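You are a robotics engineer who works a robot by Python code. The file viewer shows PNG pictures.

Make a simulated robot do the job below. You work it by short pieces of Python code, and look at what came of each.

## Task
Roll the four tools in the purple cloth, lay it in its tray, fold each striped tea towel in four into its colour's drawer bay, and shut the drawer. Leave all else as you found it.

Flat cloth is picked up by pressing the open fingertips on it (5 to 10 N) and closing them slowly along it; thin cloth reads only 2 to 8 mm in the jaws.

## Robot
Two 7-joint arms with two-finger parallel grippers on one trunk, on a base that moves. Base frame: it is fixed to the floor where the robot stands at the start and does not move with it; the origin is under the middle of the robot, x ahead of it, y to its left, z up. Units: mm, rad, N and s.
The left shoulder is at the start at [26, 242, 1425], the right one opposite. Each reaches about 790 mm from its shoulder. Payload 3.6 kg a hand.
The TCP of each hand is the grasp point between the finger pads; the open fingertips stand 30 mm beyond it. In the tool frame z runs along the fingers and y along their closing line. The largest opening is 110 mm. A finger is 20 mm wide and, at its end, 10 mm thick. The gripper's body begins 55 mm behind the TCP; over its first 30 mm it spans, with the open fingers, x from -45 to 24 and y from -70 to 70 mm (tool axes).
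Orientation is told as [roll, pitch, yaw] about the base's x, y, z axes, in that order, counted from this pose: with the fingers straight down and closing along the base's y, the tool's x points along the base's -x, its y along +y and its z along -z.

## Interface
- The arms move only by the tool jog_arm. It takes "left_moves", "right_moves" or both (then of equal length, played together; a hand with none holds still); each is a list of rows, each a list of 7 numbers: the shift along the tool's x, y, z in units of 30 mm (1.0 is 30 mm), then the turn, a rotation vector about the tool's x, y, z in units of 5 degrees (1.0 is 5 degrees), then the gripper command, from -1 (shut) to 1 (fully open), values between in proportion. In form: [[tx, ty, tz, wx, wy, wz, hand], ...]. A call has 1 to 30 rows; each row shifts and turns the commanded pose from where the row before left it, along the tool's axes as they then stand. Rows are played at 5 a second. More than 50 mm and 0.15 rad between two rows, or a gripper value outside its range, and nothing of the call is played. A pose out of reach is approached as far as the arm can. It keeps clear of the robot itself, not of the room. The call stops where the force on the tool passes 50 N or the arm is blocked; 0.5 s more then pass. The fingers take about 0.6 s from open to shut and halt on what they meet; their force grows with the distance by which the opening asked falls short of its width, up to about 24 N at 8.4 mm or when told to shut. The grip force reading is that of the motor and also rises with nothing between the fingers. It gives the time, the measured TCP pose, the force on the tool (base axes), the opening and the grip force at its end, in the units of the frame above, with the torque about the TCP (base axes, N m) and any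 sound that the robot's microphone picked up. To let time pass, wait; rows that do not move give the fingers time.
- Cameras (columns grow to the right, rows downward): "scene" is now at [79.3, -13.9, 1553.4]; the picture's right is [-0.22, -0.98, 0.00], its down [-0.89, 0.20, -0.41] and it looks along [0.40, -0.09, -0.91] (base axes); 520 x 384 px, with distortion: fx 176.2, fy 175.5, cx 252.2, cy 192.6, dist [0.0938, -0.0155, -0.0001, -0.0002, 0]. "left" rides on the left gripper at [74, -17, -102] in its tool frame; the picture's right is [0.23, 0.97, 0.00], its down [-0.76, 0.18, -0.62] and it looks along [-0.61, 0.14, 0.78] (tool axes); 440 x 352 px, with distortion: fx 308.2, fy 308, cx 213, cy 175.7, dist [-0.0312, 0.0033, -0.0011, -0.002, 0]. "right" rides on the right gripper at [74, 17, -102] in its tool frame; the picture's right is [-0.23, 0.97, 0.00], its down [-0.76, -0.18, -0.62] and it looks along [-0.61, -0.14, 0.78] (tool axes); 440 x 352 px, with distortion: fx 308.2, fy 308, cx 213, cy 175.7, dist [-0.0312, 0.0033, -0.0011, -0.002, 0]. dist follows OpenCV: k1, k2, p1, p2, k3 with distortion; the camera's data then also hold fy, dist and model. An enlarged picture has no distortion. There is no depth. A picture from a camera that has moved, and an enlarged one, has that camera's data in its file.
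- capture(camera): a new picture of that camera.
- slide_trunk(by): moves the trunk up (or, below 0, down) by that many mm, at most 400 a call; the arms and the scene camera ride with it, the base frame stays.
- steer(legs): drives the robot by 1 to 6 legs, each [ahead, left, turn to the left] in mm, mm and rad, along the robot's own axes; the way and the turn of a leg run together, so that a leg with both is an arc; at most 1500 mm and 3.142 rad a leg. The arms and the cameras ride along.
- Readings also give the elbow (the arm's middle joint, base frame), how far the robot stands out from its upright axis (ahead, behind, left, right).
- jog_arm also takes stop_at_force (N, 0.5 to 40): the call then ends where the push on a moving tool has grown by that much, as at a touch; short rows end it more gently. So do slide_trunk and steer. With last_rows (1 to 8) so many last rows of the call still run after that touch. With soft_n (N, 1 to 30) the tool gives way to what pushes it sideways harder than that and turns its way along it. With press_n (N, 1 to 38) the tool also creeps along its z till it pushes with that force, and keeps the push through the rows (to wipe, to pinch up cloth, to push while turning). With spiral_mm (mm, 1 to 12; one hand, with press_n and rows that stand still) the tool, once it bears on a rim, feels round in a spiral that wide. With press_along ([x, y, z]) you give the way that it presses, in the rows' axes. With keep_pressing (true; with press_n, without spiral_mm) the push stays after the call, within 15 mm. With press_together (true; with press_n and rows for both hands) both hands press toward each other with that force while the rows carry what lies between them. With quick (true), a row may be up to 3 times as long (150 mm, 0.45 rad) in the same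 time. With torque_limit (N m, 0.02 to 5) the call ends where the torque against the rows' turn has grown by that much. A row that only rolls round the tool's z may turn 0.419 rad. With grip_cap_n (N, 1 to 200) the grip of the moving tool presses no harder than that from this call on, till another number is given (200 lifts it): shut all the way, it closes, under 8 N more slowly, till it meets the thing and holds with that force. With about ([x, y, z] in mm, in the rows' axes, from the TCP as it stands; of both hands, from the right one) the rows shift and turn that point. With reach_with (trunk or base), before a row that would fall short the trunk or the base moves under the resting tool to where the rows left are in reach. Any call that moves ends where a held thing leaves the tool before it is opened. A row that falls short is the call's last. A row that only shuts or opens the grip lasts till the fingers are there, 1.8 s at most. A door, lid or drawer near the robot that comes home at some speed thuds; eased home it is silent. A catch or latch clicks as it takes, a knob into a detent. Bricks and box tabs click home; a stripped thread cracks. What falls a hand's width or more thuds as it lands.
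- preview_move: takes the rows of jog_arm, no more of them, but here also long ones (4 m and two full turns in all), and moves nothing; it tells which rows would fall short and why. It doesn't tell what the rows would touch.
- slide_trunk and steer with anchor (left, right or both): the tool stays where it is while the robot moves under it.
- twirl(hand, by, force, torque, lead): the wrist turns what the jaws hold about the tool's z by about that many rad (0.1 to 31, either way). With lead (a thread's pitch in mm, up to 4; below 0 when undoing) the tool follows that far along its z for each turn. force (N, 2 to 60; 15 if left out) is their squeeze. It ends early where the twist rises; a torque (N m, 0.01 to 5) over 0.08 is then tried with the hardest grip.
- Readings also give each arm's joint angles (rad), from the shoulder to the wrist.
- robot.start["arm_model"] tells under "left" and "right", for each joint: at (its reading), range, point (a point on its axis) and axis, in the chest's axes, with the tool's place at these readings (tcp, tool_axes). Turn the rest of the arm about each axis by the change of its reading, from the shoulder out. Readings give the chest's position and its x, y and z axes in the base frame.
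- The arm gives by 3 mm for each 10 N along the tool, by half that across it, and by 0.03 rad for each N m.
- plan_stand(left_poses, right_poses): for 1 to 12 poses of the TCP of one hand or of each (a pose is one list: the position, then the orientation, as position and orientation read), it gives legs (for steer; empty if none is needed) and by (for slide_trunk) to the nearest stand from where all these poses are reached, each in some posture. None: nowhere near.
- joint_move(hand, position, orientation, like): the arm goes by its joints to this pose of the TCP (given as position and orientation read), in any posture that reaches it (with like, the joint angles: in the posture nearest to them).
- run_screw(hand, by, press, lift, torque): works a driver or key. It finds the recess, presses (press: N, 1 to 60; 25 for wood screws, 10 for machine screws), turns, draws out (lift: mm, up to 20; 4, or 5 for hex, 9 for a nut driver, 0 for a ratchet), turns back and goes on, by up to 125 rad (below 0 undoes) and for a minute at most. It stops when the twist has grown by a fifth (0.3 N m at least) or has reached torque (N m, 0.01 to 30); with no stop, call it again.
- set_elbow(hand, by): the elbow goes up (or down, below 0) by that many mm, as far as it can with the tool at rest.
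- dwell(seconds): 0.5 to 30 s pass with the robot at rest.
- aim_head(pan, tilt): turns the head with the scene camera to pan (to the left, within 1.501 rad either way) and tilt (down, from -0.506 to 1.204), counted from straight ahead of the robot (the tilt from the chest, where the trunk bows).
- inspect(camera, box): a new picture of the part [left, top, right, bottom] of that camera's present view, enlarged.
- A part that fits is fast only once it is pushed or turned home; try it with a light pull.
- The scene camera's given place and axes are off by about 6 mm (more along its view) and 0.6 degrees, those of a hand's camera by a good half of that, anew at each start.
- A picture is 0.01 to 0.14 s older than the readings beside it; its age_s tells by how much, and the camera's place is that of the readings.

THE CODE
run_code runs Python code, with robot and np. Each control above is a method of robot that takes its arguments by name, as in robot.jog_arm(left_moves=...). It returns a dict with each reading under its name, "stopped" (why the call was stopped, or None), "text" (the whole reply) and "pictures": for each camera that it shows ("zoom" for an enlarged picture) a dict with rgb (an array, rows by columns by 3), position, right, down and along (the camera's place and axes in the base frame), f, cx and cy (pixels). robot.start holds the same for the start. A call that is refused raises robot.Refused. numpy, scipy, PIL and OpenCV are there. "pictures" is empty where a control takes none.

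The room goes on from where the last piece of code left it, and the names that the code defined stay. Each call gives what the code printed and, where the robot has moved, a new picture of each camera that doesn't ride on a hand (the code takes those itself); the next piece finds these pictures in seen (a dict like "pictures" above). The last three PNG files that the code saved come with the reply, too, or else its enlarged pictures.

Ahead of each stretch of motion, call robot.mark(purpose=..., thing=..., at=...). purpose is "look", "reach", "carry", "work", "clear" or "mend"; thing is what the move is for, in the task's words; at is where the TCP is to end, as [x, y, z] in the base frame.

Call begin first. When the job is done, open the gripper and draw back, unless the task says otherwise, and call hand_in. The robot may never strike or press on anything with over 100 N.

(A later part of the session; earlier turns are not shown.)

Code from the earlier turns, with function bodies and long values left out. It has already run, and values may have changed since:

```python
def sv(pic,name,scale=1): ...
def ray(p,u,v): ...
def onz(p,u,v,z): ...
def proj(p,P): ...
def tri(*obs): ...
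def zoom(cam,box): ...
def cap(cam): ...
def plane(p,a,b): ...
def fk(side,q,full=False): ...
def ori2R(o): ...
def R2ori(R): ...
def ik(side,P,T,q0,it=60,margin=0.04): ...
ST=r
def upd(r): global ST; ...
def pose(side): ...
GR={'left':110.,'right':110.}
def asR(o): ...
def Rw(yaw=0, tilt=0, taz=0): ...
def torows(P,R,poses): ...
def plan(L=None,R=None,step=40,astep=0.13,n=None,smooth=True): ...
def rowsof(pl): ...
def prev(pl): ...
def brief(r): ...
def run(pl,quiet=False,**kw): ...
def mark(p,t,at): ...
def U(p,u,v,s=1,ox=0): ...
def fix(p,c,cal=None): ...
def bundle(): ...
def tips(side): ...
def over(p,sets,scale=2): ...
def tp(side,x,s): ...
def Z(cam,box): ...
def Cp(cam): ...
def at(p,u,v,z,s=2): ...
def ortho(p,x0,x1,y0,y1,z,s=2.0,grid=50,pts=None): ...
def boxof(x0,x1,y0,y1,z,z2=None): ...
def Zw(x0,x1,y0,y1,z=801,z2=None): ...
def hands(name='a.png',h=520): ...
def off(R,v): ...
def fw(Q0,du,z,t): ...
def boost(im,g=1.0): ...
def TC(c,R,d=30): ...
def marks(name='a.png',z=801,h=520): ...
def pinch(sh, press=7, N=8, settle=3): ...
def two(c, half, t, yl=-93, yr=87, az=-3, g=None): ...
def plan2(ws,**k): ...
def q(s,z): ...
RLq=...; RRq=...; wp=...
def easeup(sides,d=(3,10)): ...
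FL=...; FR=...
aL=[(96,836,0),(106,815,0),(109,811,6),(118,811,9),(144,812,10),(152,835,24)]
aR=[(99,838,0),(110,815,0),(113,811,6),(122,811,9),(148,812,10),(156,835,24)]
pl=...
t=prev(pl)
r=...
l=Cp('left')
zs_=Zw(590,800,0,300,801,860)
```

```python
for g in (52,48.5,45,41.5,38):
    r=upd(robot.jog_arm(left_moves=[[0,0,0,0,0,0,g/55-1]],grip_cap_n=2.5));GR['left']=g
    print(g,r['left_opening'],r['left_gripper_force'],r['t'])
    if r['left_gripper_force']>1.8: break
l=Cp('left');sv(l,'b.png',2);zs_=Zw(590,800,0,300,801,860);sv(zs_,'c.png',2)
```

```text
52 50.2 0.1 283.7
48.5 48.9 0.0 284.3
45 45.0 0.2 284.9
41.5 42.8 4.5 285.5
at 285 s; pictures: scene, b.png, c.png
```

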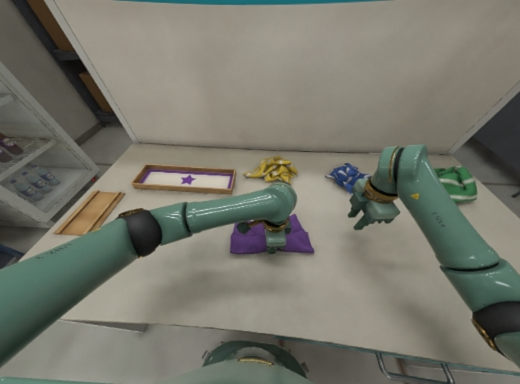

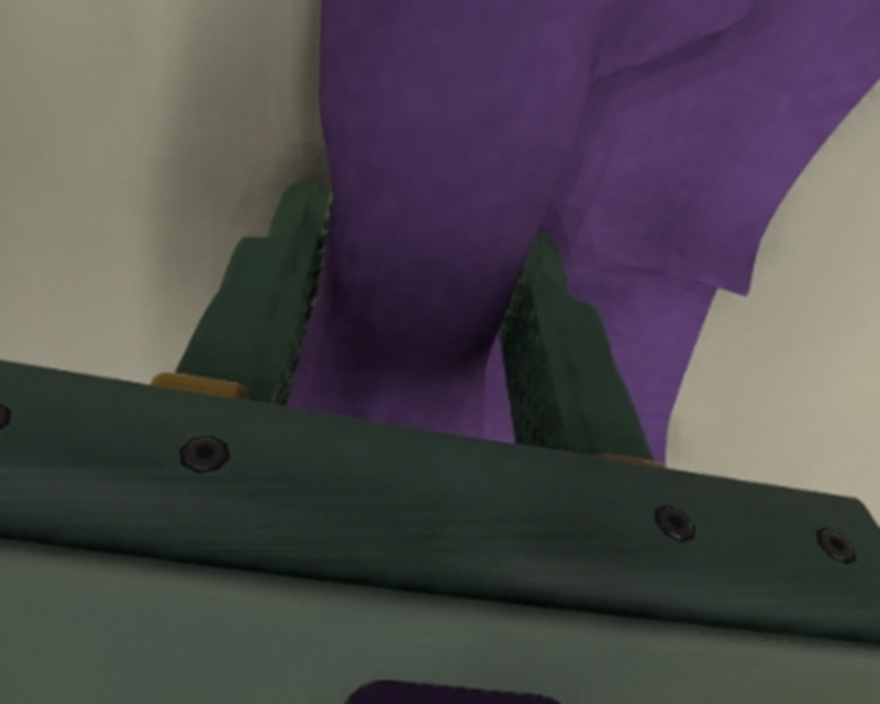

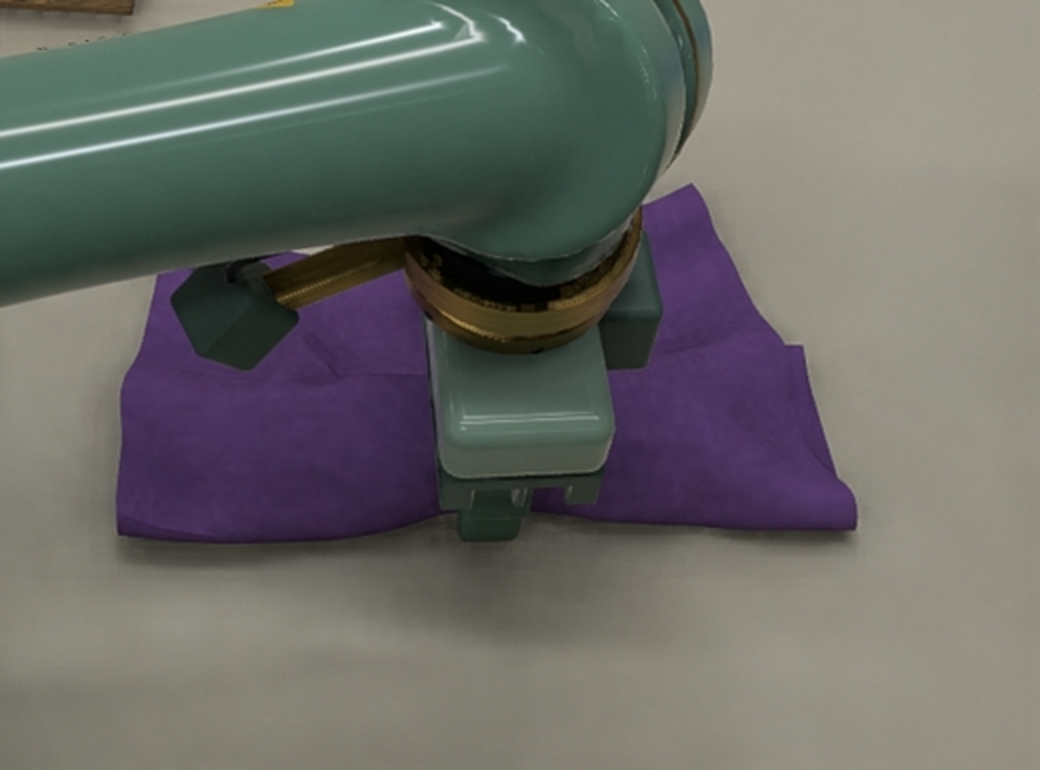

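```python
P,Rm=pose('left')
mark('carry','the roll',[945,490,838])
r=run(plan(L=[(P+[0,0,8],),(P+[6,4,45],),(P+[20,25,95],)],step=[4,12,18]))
l=Cp('left');sv(l,'b.png',2);zs_=Zw(590,800,0,330,801,920);sv(zs_,'c.png',2)
rr=Cp('right');sv(rr,'a.png',2)
```

```text
left [690.3 177.5 926.7] [  0.1  -0.3 -86.2] F [ 0.   0.  -1.3] open 43.4 gf 3.4 elb [ 624.4  455.6 1069.8] q [1.24, 0.18, -1.31, 1.67, 1.91, -2.2, 0.7]
right [720.7 -90.4 897.2] [-0.1  0.2 94.2] F [-0.3  0.3 -0.2] open 30.9 gf 0.1 elb [ 470.6 -194.9  980. ] q [0.66, 0.53, -0.41, 1.79, 2.67, 2.76, 0.77]
t 287.9 stopped None ["left joints allow a turn about the tool's z of: [4.014, -2.443]"] chest [308.2, 202.3, 1205.9]
at 288 s; pictures: scene, b.png, c.png, a.png
```

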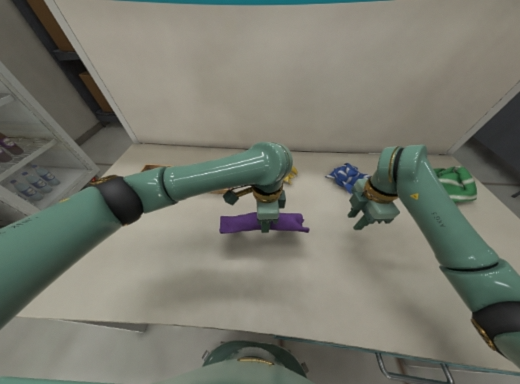

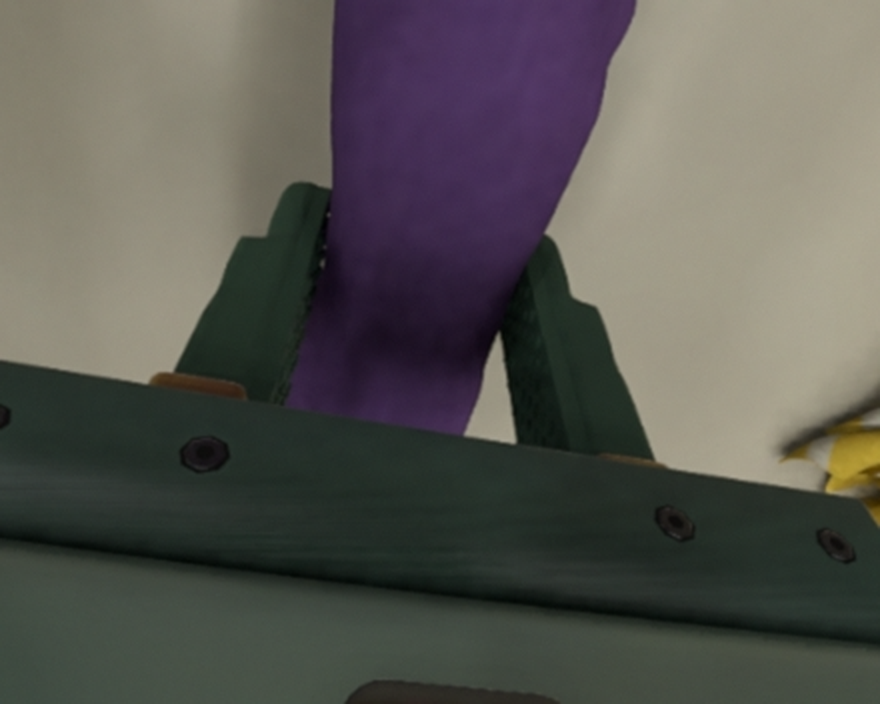

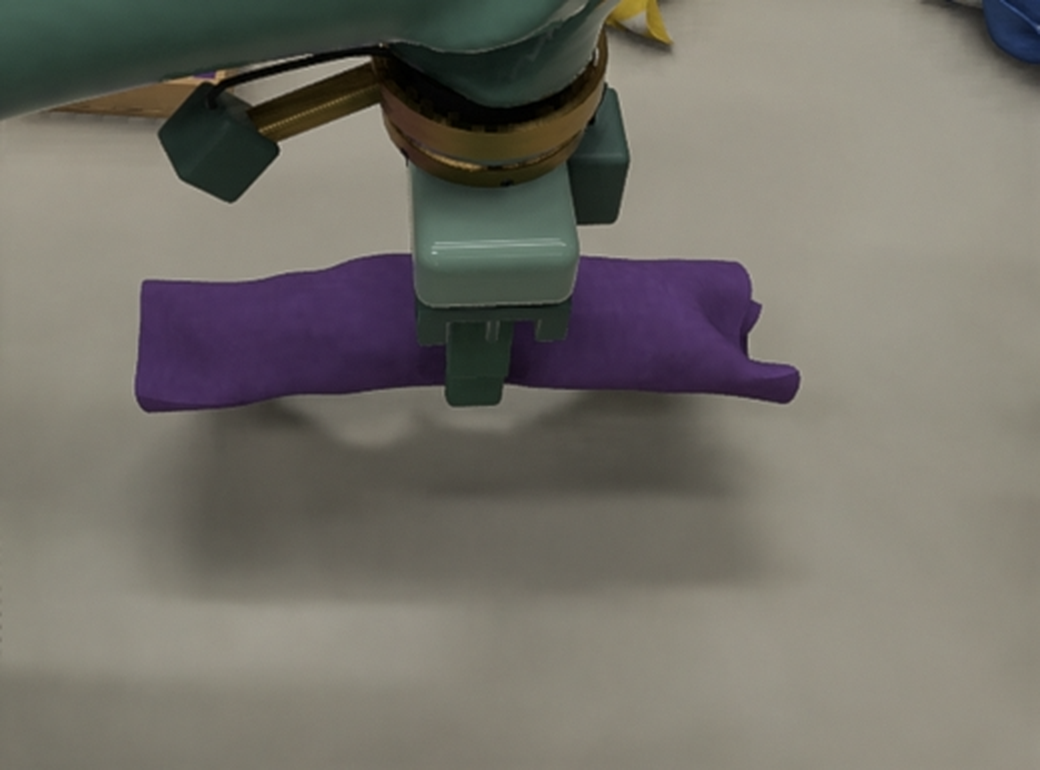

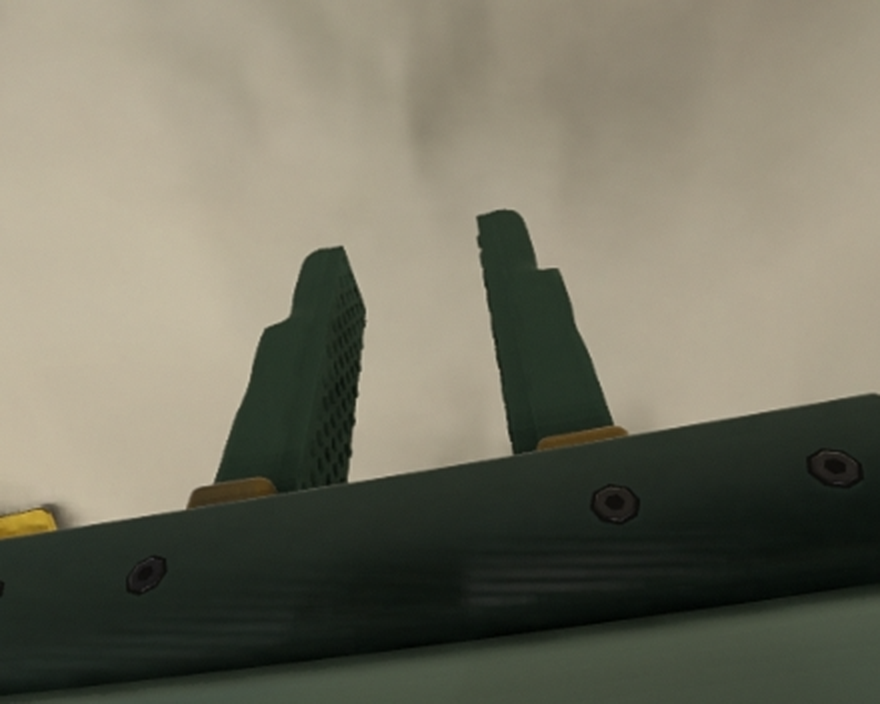

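```python
def W(c,yaw,t,az=-3.3,g=None): R=Rw(yaw,t,az);return (TC(c,R),R,g)
ws=[W((780,400,895),-92,6),W((815,498,885),-93.3,12),W((850,497,852),-93.3,17),W((915,493.5,848),-93.3,20),W((946,492,843),-93.3,20)]
pl=plan(L=ws,step=[34,26,14,14,10]);t=prev(pl);print(t)
if 'short' not in t[1]:
    r=run(pl);l=Cp('left');over(l,[(l,[[p[0],p[1],806] for p in tips('left')],'yellow')]).save('b.png');zs_=Zw(860,1030,280,700,801,870);sv(zs_,'c.png',2)
```

```text
(25, 'every row is in reach')
left [934.4 495.3 875.7] [ 20.1   0.4 -93.3] F [ 0.  -0.2 -1.1] open 43.3 gf 2.9 elb [ 589.7  567.2 1058.3] q [1.09, 0.52, -0.8, 1.02, 1.25, -1.53, -0.85]
right [720.8 -90.3 897.3] [-0.1  0.2 94.2] F [ 0.1  0.4 -0.7] open 30.9 gf 0.1 elb [ 475.6 -196.7  981.2] q [0.66, 0.53, -0.41, 1.79, 2.67, 2.76, 0.77]
t 293.6 stopped None ["left joints allow a turn about the tool's z of: [2.094, -4.887]"] chest [308.5, 202.4, 1205.4]
at 294 s; pictures: scene, b.png, c.png
```

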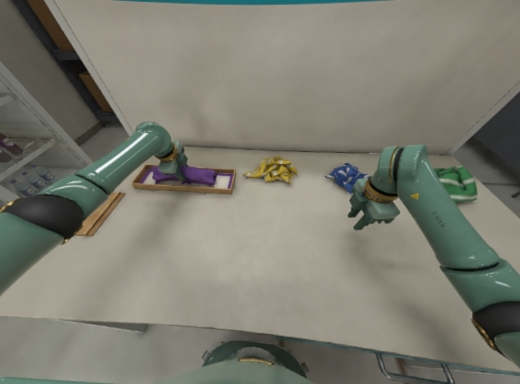

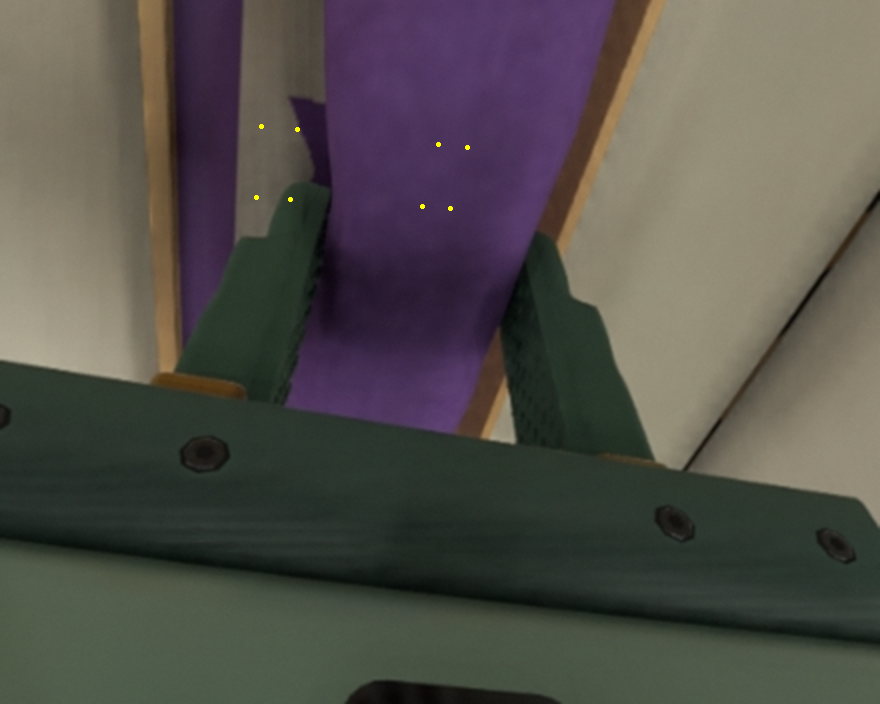

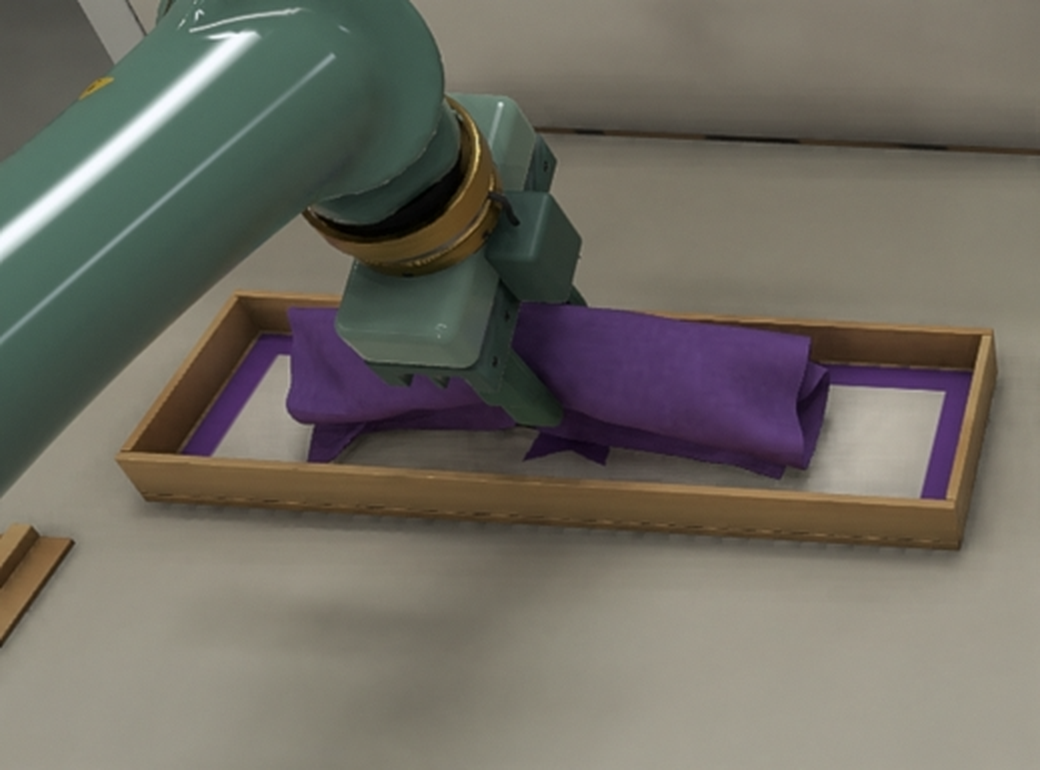

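```python
r=run(plan(L=[W((950,492,824),-93.3,20)],step=7),quiet=True)
r=run(plan(L=[W((950,492,808),-93.3,20)],step=1.6,smooth=False),stop_at_force=2.8)
l=Cp('left');sv(l,'b.png',2);zs_=Zw(860,1030,280,700,801,870);sv(zs_,'c.png',2)
```

```text
left [941.1 492.7 845.8] [ 20.1  -0.1 -93.2] F [ 0.2 -0.2 -0.8] open 43.3 gf 3.0 elb [ 594.8  551.6 1053.4] q [1.08, 0.46, -0.8, 0.89, 1.2, -1.41, -0.94]
right [720.6 -90.2 897.3] [-0.1  0.2 94.2] F [-0.3  1.2  0.4] open 30.9 gf 0.1 elb [ 475.6 -196.7  981.2] q [0.66, 0.53, -0.41, 1.79, 2.67, 2.76, 0.77]
t 296.8 stopped stopped in row 7 (left hand): the force on the tool changed by as much as was asked; the commanded pose now lies on the row's line, as far along as the tool got ["left joints allow a turn about the tool's z of: [2.094, -4.887]", "stopped in row 7 (left hand): the force on the tool changed by as much as was asked; the commanded pose now lies on the row's line, as far along as the tool got"] chest [308.3, 202.4, 1205.4]
at 297 s; pictures: scene, b.png, c.png
```

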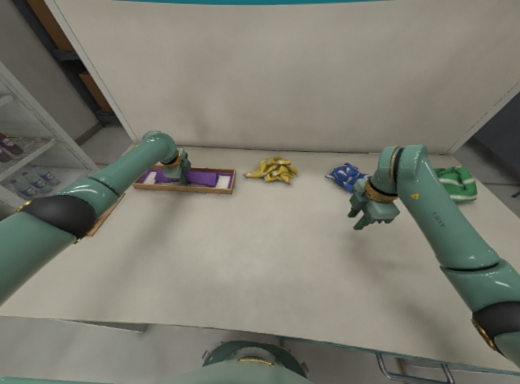

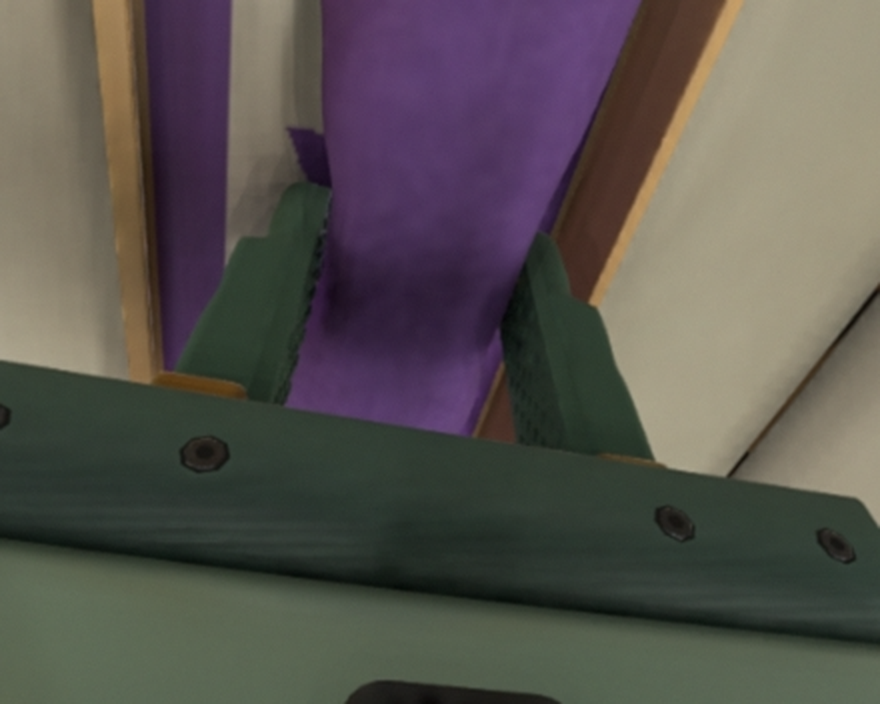

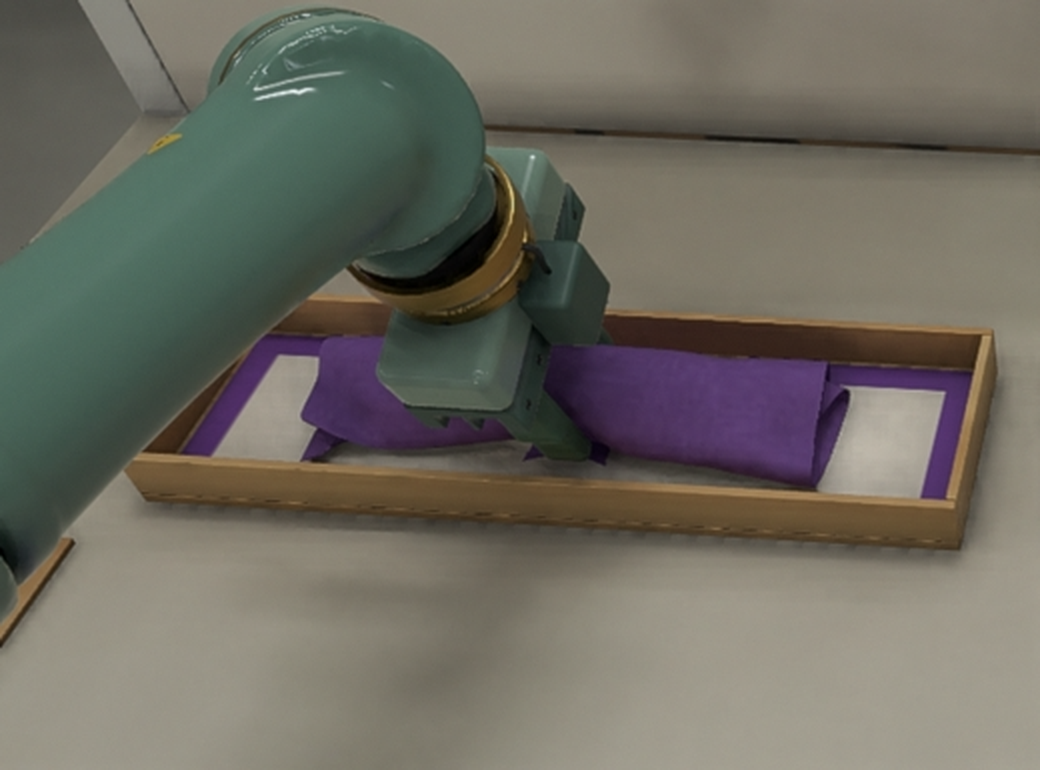

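```python
r=run(plan(L=[W((952,492,813),-93.3,16)],step=1.2,astep=0.02,smooth=False),stop_at_force=4.5)
P,Rm=pose('left')
mark('clear','the roll',P+[-60,-40,90])
up=-Rm[:,2]
r=run(plan(L=[(P+up*0.7+[0,0,0.5],None,48),(P+up*2+[0,0,1],None,53),(P+up*14,None,56),(P+up*45,None,56),(P+[-90,-20,85],Rw(-93,8,-3),50)],n=[1,1,2,2,0],step=30,smooth=False),grip_cap_n=200)
zs_=Zw(860,1030,280,700,801,870);sv(zs_,'c.png',2);l=Cp('left');sv(l,'b.png',2)
```

```text
left [941.6 492.1 843.3] [ 16.8   0.  -93.3] F [ 0.2 -0.7  1.5] open 43.3 gf 2.6 elb [ 600.3  538.2 1060.5] q [1.12, 0.42, -0.8, 0.79, 1.23, -1.46, -0.97]
right [720.5 -90.5 897.4] [-0.2  0.2 94.2] F [ 0.1  0.2 -0.2] open 30.9 gf 0.0 elb [ 475.6 -196.7  981.2] q [0.66, 0.53, -0.41, 1.79, 2.67, 2.76, 0.77]
t 298.2 stopped stopped in row 4 (left hand): the force on the tool changed by as much as was asked; the commanded pose now lies on the row's line, as far along as the tool got ["left joints allow a turn about the tool's z of: [1.92, -4.712]", "stopped in row 4 (left hand): the force on the tool changed by as much as was asked; the commanded pose now lies on the row's line, as far along as the tool got"] chest [308.2, 202.1, 1205.4]
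left [852.1 472.7 930.3] [  8.3  -0.1 -93.1] F [-0.2  0.4 -0.5] open 49.9 gf 0.1 elb [ 571.   604.5 1064.5] q [1.07, 0.65, -0.8, 1.43, 1.65, -2.07, -0.38]
right [720.6 -90.2 897.4] [-0.1  0.2 94.2] F [0.6 1.  0.2] open 30.9 gf 0.1 elb [ 475.6 -196.7  981.2] q [0.66, 0.53, -0.41, 1.79, 2.67, 2.76, 0.77]
t 301.1 stopped None ["left joints allow a turn about the tool's z of: [2.618, -3.316]"] chest [308.2, 202.4, 1205.4]
at 301 s; pictures: scene, c.png, b.png
```

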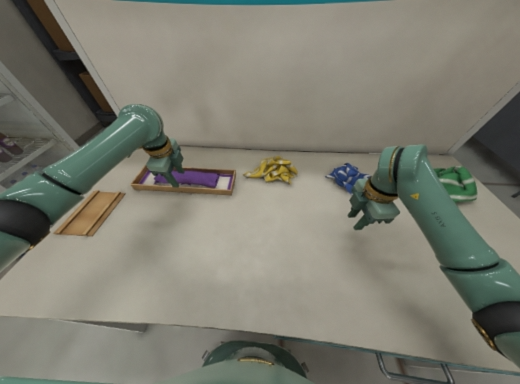

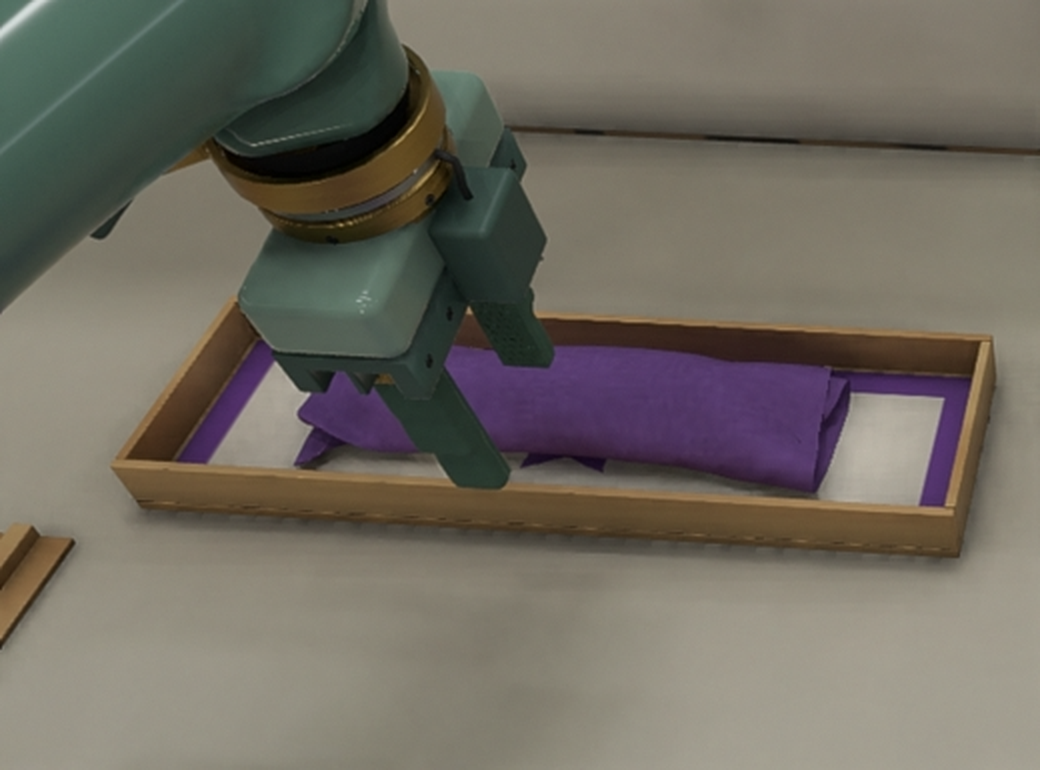

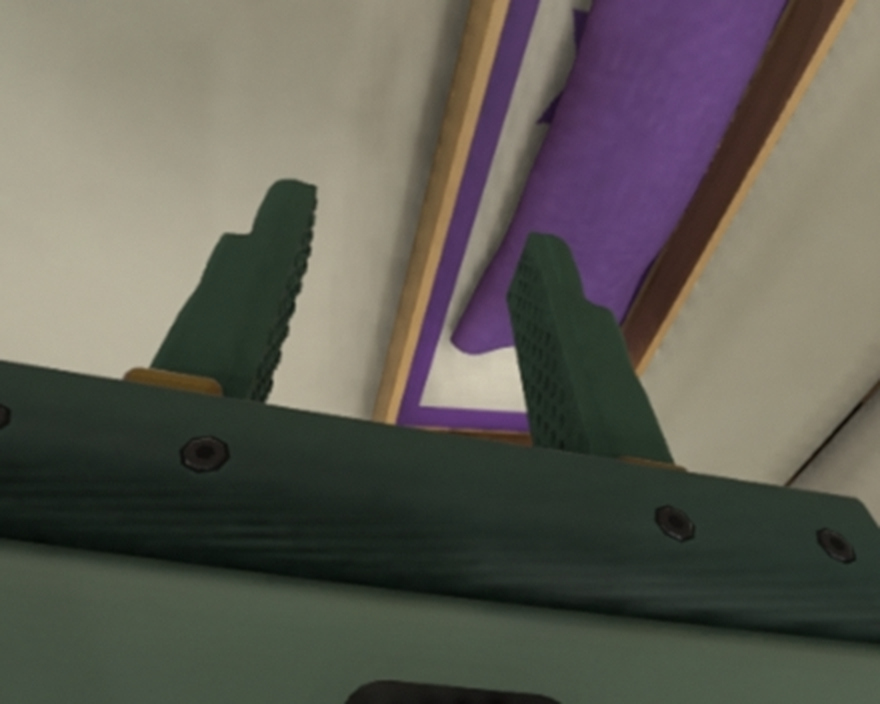

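```python
zY=Zw(910,1090,40,280,801,860);sv(zY,'a.png',2)
zY2=Zw(910,1010,40,170,801,850);sv(zY2,'b.png',2)
zY3=Zw(930,1030,150,280,801,850);sv(zY3,'c.png',2)
```

```text
at 301 s; pictures: a.png, b.png, c.png
```

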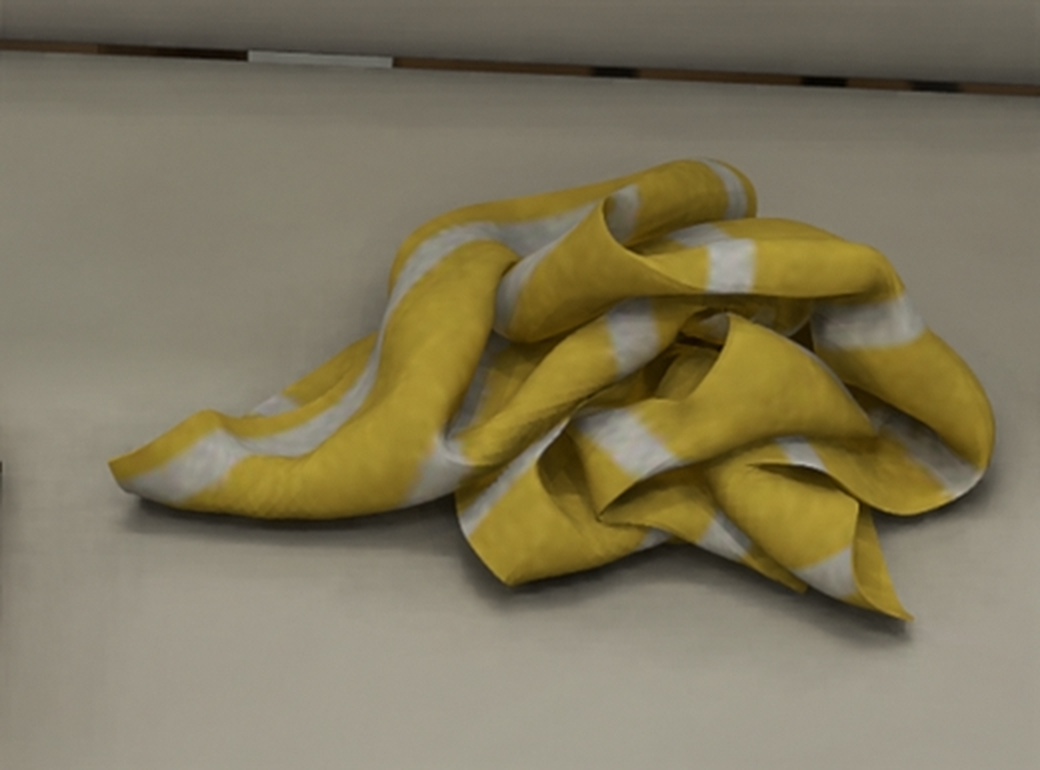

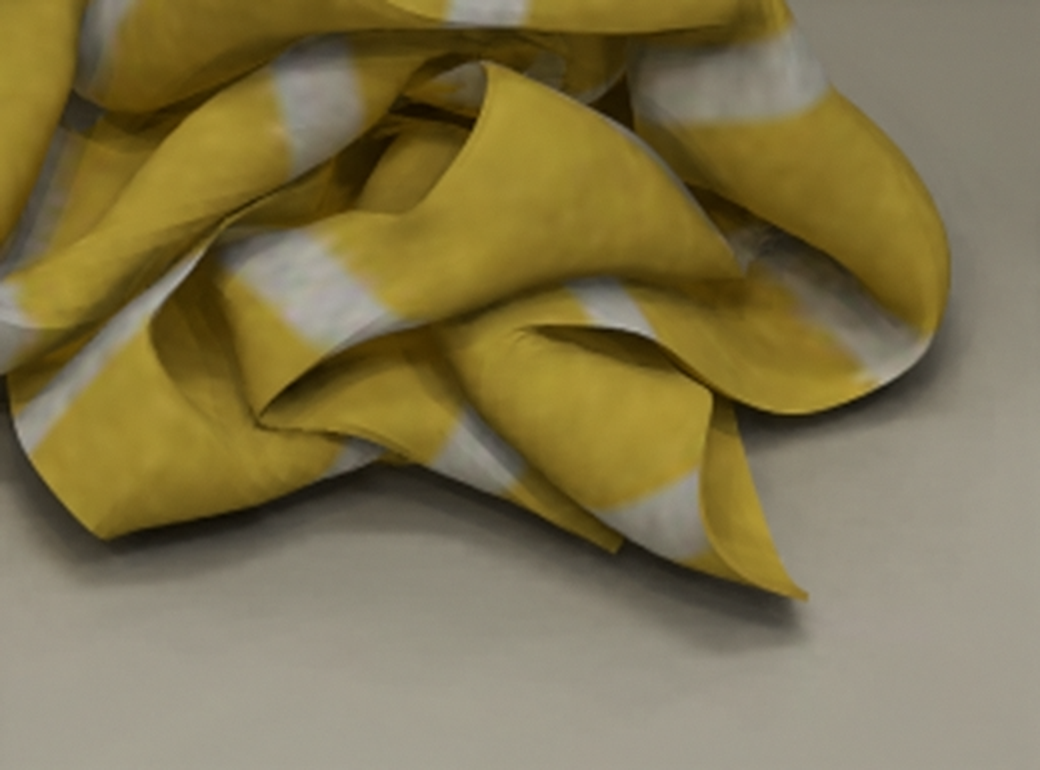

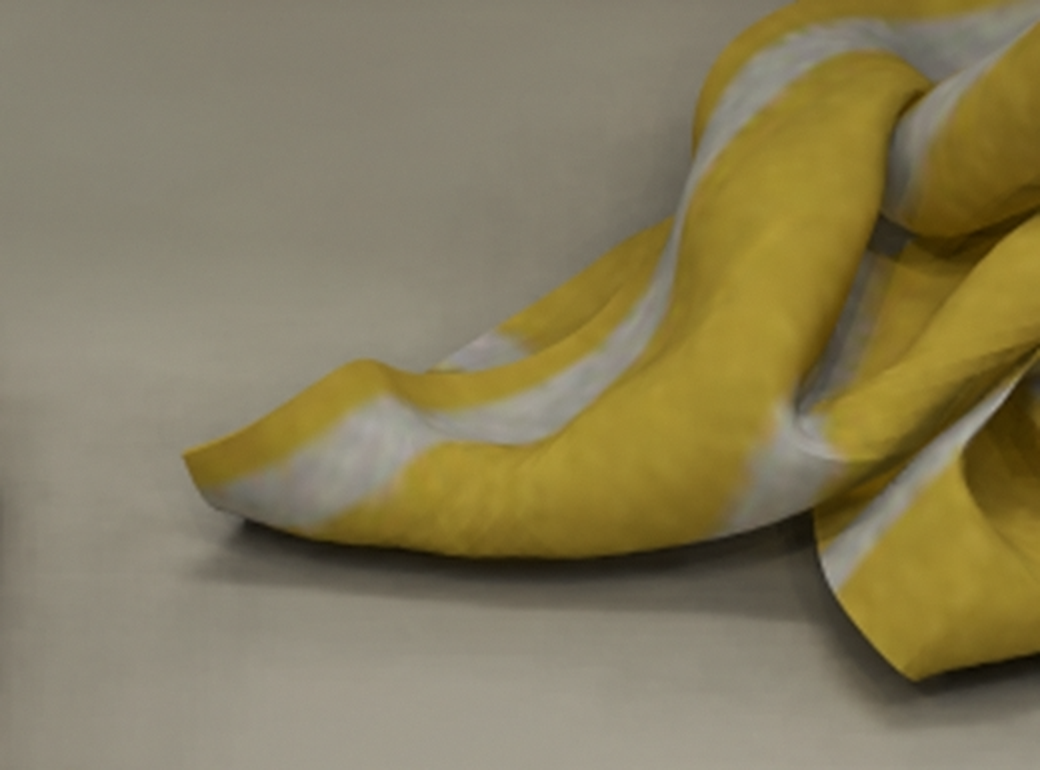

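```python
import inspect as _i
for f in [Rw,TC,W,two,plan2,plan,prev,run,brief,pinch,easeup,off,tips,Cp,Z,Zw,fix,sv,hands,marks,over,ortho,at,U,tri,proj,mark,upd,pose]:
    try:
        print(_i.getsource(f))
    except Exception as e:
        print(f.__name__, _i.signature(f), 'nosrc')
p=Cp('scene'); sv(p,'s0',2)
print(ST.keys())
```

```text
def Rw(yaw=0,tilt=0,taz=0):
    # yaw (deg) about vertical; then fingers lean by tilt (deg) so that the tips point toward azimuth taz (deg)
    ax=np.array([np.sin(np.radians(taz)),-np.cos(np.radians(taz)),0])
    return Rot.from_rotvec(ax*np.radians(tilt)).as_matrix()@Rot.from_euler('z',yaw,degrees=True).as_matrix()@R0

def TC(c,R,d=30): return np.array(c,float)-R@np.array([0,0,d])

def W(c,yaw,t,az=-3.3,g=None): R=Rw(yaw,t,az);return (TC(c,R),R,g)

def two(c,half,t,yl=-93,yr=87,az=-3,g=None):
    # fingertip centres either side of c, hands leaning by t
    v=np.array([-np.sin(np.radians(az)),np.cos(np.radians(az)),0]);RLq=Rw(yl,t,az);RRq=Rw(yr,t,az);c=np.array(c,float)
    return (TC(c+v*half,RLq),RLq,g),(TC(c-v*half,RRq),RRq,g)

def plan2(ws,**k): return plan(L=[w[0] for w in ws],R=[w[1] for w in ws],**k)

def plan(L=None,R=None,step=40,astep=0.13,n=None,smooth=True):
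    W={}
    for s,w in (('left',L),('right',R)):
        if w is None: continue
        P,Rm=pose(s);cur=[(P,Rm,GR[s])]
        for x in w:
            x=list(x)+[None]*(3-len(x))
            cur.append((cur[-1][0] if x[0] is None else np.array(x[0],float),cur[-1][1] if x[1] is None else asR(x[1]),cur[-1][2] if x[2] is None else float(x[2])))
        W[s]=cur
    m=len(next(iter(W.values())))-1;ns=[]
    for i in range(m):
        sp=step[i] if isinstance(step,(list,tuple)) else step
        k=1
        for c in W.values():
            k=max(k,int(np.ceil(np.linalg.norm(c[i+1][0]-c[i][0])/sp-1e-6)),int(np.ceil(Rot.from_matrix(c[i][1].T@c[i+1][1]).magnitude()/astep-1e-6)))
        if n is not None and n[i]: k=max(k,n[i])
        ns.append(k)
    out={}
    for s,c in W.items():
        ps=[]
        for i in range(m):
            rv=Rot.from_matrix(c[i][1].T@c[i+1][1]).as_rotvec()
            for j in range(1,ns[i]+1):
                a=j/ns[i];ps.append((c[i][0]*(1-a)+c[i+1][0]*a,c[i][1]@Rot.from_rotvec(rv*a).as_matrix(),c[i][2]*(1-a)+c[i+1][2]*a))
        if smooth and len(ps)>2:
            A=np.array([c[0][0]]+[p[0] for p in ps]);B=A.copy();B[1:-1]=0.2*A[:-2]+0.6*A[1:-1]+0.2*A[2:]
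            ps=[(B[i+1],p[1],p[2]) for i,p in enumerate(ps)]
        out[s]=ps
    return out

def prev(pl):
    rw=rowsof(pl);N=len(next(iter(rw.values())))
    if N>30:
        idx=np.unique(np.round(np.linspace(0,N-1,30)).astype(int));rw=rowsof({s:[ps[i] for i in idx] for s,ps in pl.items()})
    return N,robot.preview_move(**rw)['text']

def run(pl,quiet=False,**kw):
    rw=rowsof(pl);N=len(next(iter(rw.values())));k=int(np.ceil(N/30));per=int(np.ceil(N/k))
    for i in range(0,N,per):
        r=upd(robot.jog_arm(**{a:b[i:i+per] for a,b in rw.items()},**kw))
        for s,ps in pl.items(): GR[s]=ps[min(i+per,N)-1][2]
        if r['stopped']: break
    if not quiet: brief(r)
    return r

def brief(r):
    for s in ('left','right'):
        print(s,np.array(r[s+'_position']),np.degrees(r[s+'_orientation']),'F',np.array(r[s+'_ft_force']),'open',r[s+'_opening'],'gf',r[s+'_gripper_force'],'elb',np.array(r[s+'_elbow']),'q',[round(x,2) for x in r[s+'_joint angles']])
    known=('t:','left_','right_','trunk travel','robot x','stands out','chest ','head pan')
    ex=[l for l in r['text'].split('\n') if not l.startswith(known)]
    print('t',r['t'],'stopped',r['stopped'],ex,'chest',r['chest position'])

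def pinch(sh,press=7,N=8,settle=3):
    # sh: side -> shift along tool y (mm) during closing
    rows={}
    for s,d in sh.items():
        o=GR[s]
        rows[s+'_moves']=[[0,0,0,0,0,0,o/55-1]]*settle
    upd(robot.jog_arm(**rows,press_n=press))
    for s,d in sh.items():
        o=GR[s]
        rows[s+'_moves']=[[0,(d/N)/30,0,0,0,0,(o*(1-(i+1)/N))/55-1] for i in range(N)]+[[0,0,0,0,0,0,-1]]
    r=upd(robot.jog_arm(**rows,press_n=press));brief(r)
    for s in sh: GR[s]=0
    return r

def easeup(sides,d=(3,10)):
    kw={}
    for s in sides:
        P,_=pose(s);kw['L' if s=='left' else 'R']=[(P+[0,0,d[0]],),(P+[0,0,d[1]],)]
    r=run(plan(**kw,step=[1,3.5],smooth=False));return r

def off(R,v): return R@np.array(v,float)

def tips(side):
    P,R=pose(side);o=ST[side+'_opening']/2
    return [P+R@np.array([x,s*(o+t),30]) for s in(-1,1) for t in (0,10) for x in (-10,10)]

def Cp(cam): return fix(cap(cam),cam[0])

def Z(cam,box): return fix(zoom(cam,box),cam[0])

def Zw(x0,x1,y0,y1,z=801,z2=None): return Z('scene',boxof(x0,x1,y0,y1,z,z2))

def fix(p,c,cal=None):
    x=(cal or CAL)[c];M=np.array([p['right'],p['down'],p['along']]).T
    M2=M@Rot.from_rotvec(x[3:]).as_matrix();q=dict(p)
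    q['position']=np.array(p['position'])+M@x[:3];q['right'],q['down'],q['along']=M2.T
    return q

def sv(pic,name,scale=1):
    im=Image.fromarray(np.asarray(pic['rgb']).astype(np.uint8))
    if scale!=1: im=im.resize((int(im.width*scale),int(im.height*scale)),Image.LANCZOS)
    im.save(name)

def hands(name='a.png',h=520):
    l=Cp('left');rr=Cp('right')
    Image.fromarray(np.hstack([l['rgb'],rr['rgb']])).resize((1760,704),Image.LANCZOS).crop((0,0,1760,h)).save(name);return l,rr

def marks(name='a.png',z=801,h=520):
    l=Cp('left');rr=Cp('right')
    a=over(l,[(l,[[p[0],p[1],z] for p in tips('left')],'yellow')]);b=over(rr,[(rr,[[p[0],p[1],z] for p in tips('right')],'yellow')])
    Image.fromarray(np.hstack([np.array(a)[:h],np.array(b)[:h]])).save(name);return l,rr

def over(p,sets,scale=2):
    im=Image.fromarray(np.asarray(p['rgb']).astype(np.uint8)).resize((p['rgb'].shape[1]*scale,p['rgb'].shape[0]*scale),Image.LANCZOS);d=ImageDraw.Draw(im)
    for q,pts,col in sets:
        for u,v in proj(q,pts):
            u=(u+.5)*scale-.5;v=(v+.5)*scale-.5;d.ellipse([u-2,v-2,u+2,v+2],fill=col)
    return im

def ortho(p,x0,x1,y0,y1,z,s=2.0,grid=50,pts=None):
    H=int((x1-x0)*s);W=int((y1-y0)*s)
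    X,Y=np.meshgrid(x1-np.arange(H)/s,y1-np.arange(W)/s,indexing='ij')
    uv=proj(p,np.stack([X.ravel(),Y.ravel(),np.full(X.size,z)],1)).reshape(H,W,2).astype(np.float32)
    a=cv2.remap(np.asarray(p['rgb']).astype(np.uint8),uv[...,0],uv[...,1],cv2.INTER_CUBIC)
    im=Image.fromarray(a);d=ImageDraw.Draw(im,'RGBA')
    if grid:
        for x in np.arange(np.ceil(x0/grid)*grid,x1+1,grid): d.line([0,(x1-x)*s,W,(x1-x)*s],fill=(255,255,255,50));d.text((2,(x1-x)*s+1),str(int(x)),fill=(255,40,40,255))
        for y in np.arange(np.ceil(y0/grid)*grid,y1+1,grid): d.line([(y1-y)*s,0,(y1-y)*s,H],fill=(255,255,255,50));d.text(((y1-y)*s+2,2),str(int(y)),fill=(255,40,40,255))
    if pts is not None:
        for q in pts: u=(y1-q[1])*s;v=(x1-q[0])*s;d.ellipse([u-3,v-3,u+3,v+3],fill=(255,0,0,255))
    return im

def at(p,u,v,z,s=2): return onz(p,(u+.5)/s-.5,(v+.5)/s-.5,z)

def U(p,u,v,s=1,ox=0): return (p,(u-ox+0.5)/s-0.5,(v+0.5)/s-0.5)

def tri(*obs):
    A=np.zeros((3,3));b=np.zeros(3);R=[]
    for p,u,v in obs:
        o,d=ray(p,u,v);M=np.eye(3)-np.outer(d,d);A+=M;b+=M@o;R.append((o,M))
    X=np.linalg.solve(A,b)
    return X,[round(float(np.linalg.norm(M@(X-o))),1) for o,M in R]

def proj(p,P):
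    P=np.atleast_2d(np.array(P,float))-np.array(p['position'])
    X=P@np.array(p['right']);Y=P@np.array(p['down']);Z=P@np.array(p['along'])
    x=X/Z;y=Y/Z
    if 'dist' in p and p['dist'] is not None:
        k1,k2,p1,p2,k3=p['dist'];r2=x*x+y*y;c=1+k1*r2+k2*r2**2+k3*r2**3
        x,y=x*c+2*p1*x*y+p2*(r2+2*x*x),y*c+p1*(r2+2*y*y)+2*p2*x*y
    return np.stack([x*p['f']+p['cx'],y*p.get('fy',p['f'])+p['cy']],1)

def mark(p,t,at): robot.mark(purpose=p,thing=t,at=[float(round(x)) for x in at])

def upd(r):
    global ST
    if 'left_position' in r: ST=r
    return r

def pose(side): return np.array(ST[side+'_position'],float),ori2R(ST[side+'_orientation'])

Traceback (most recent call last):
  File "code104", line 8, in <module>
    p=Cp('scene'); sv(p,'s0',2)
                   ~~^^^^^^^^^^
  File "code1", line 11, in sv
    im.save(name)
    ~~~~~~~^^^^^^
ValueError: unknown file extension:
at 301 s; pictures: none, as the robot has not moved
```

```python
p=Cp('scene'); sv(p,'s0.png',2)
zY=Zw(880,1130,0,300,801,860); sv(zY,'zY.png',2)
zB=Zw(780,1130,-620,-120,801,860); sv(zB,'zB.png',2)
print(p['position'],zY['rgb'].shape)
```

```text
[ 422.8  200.3 1337. ] (385, 520, 3)
at 301 s; pictures: s0.png, zY.png, zB.png
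```

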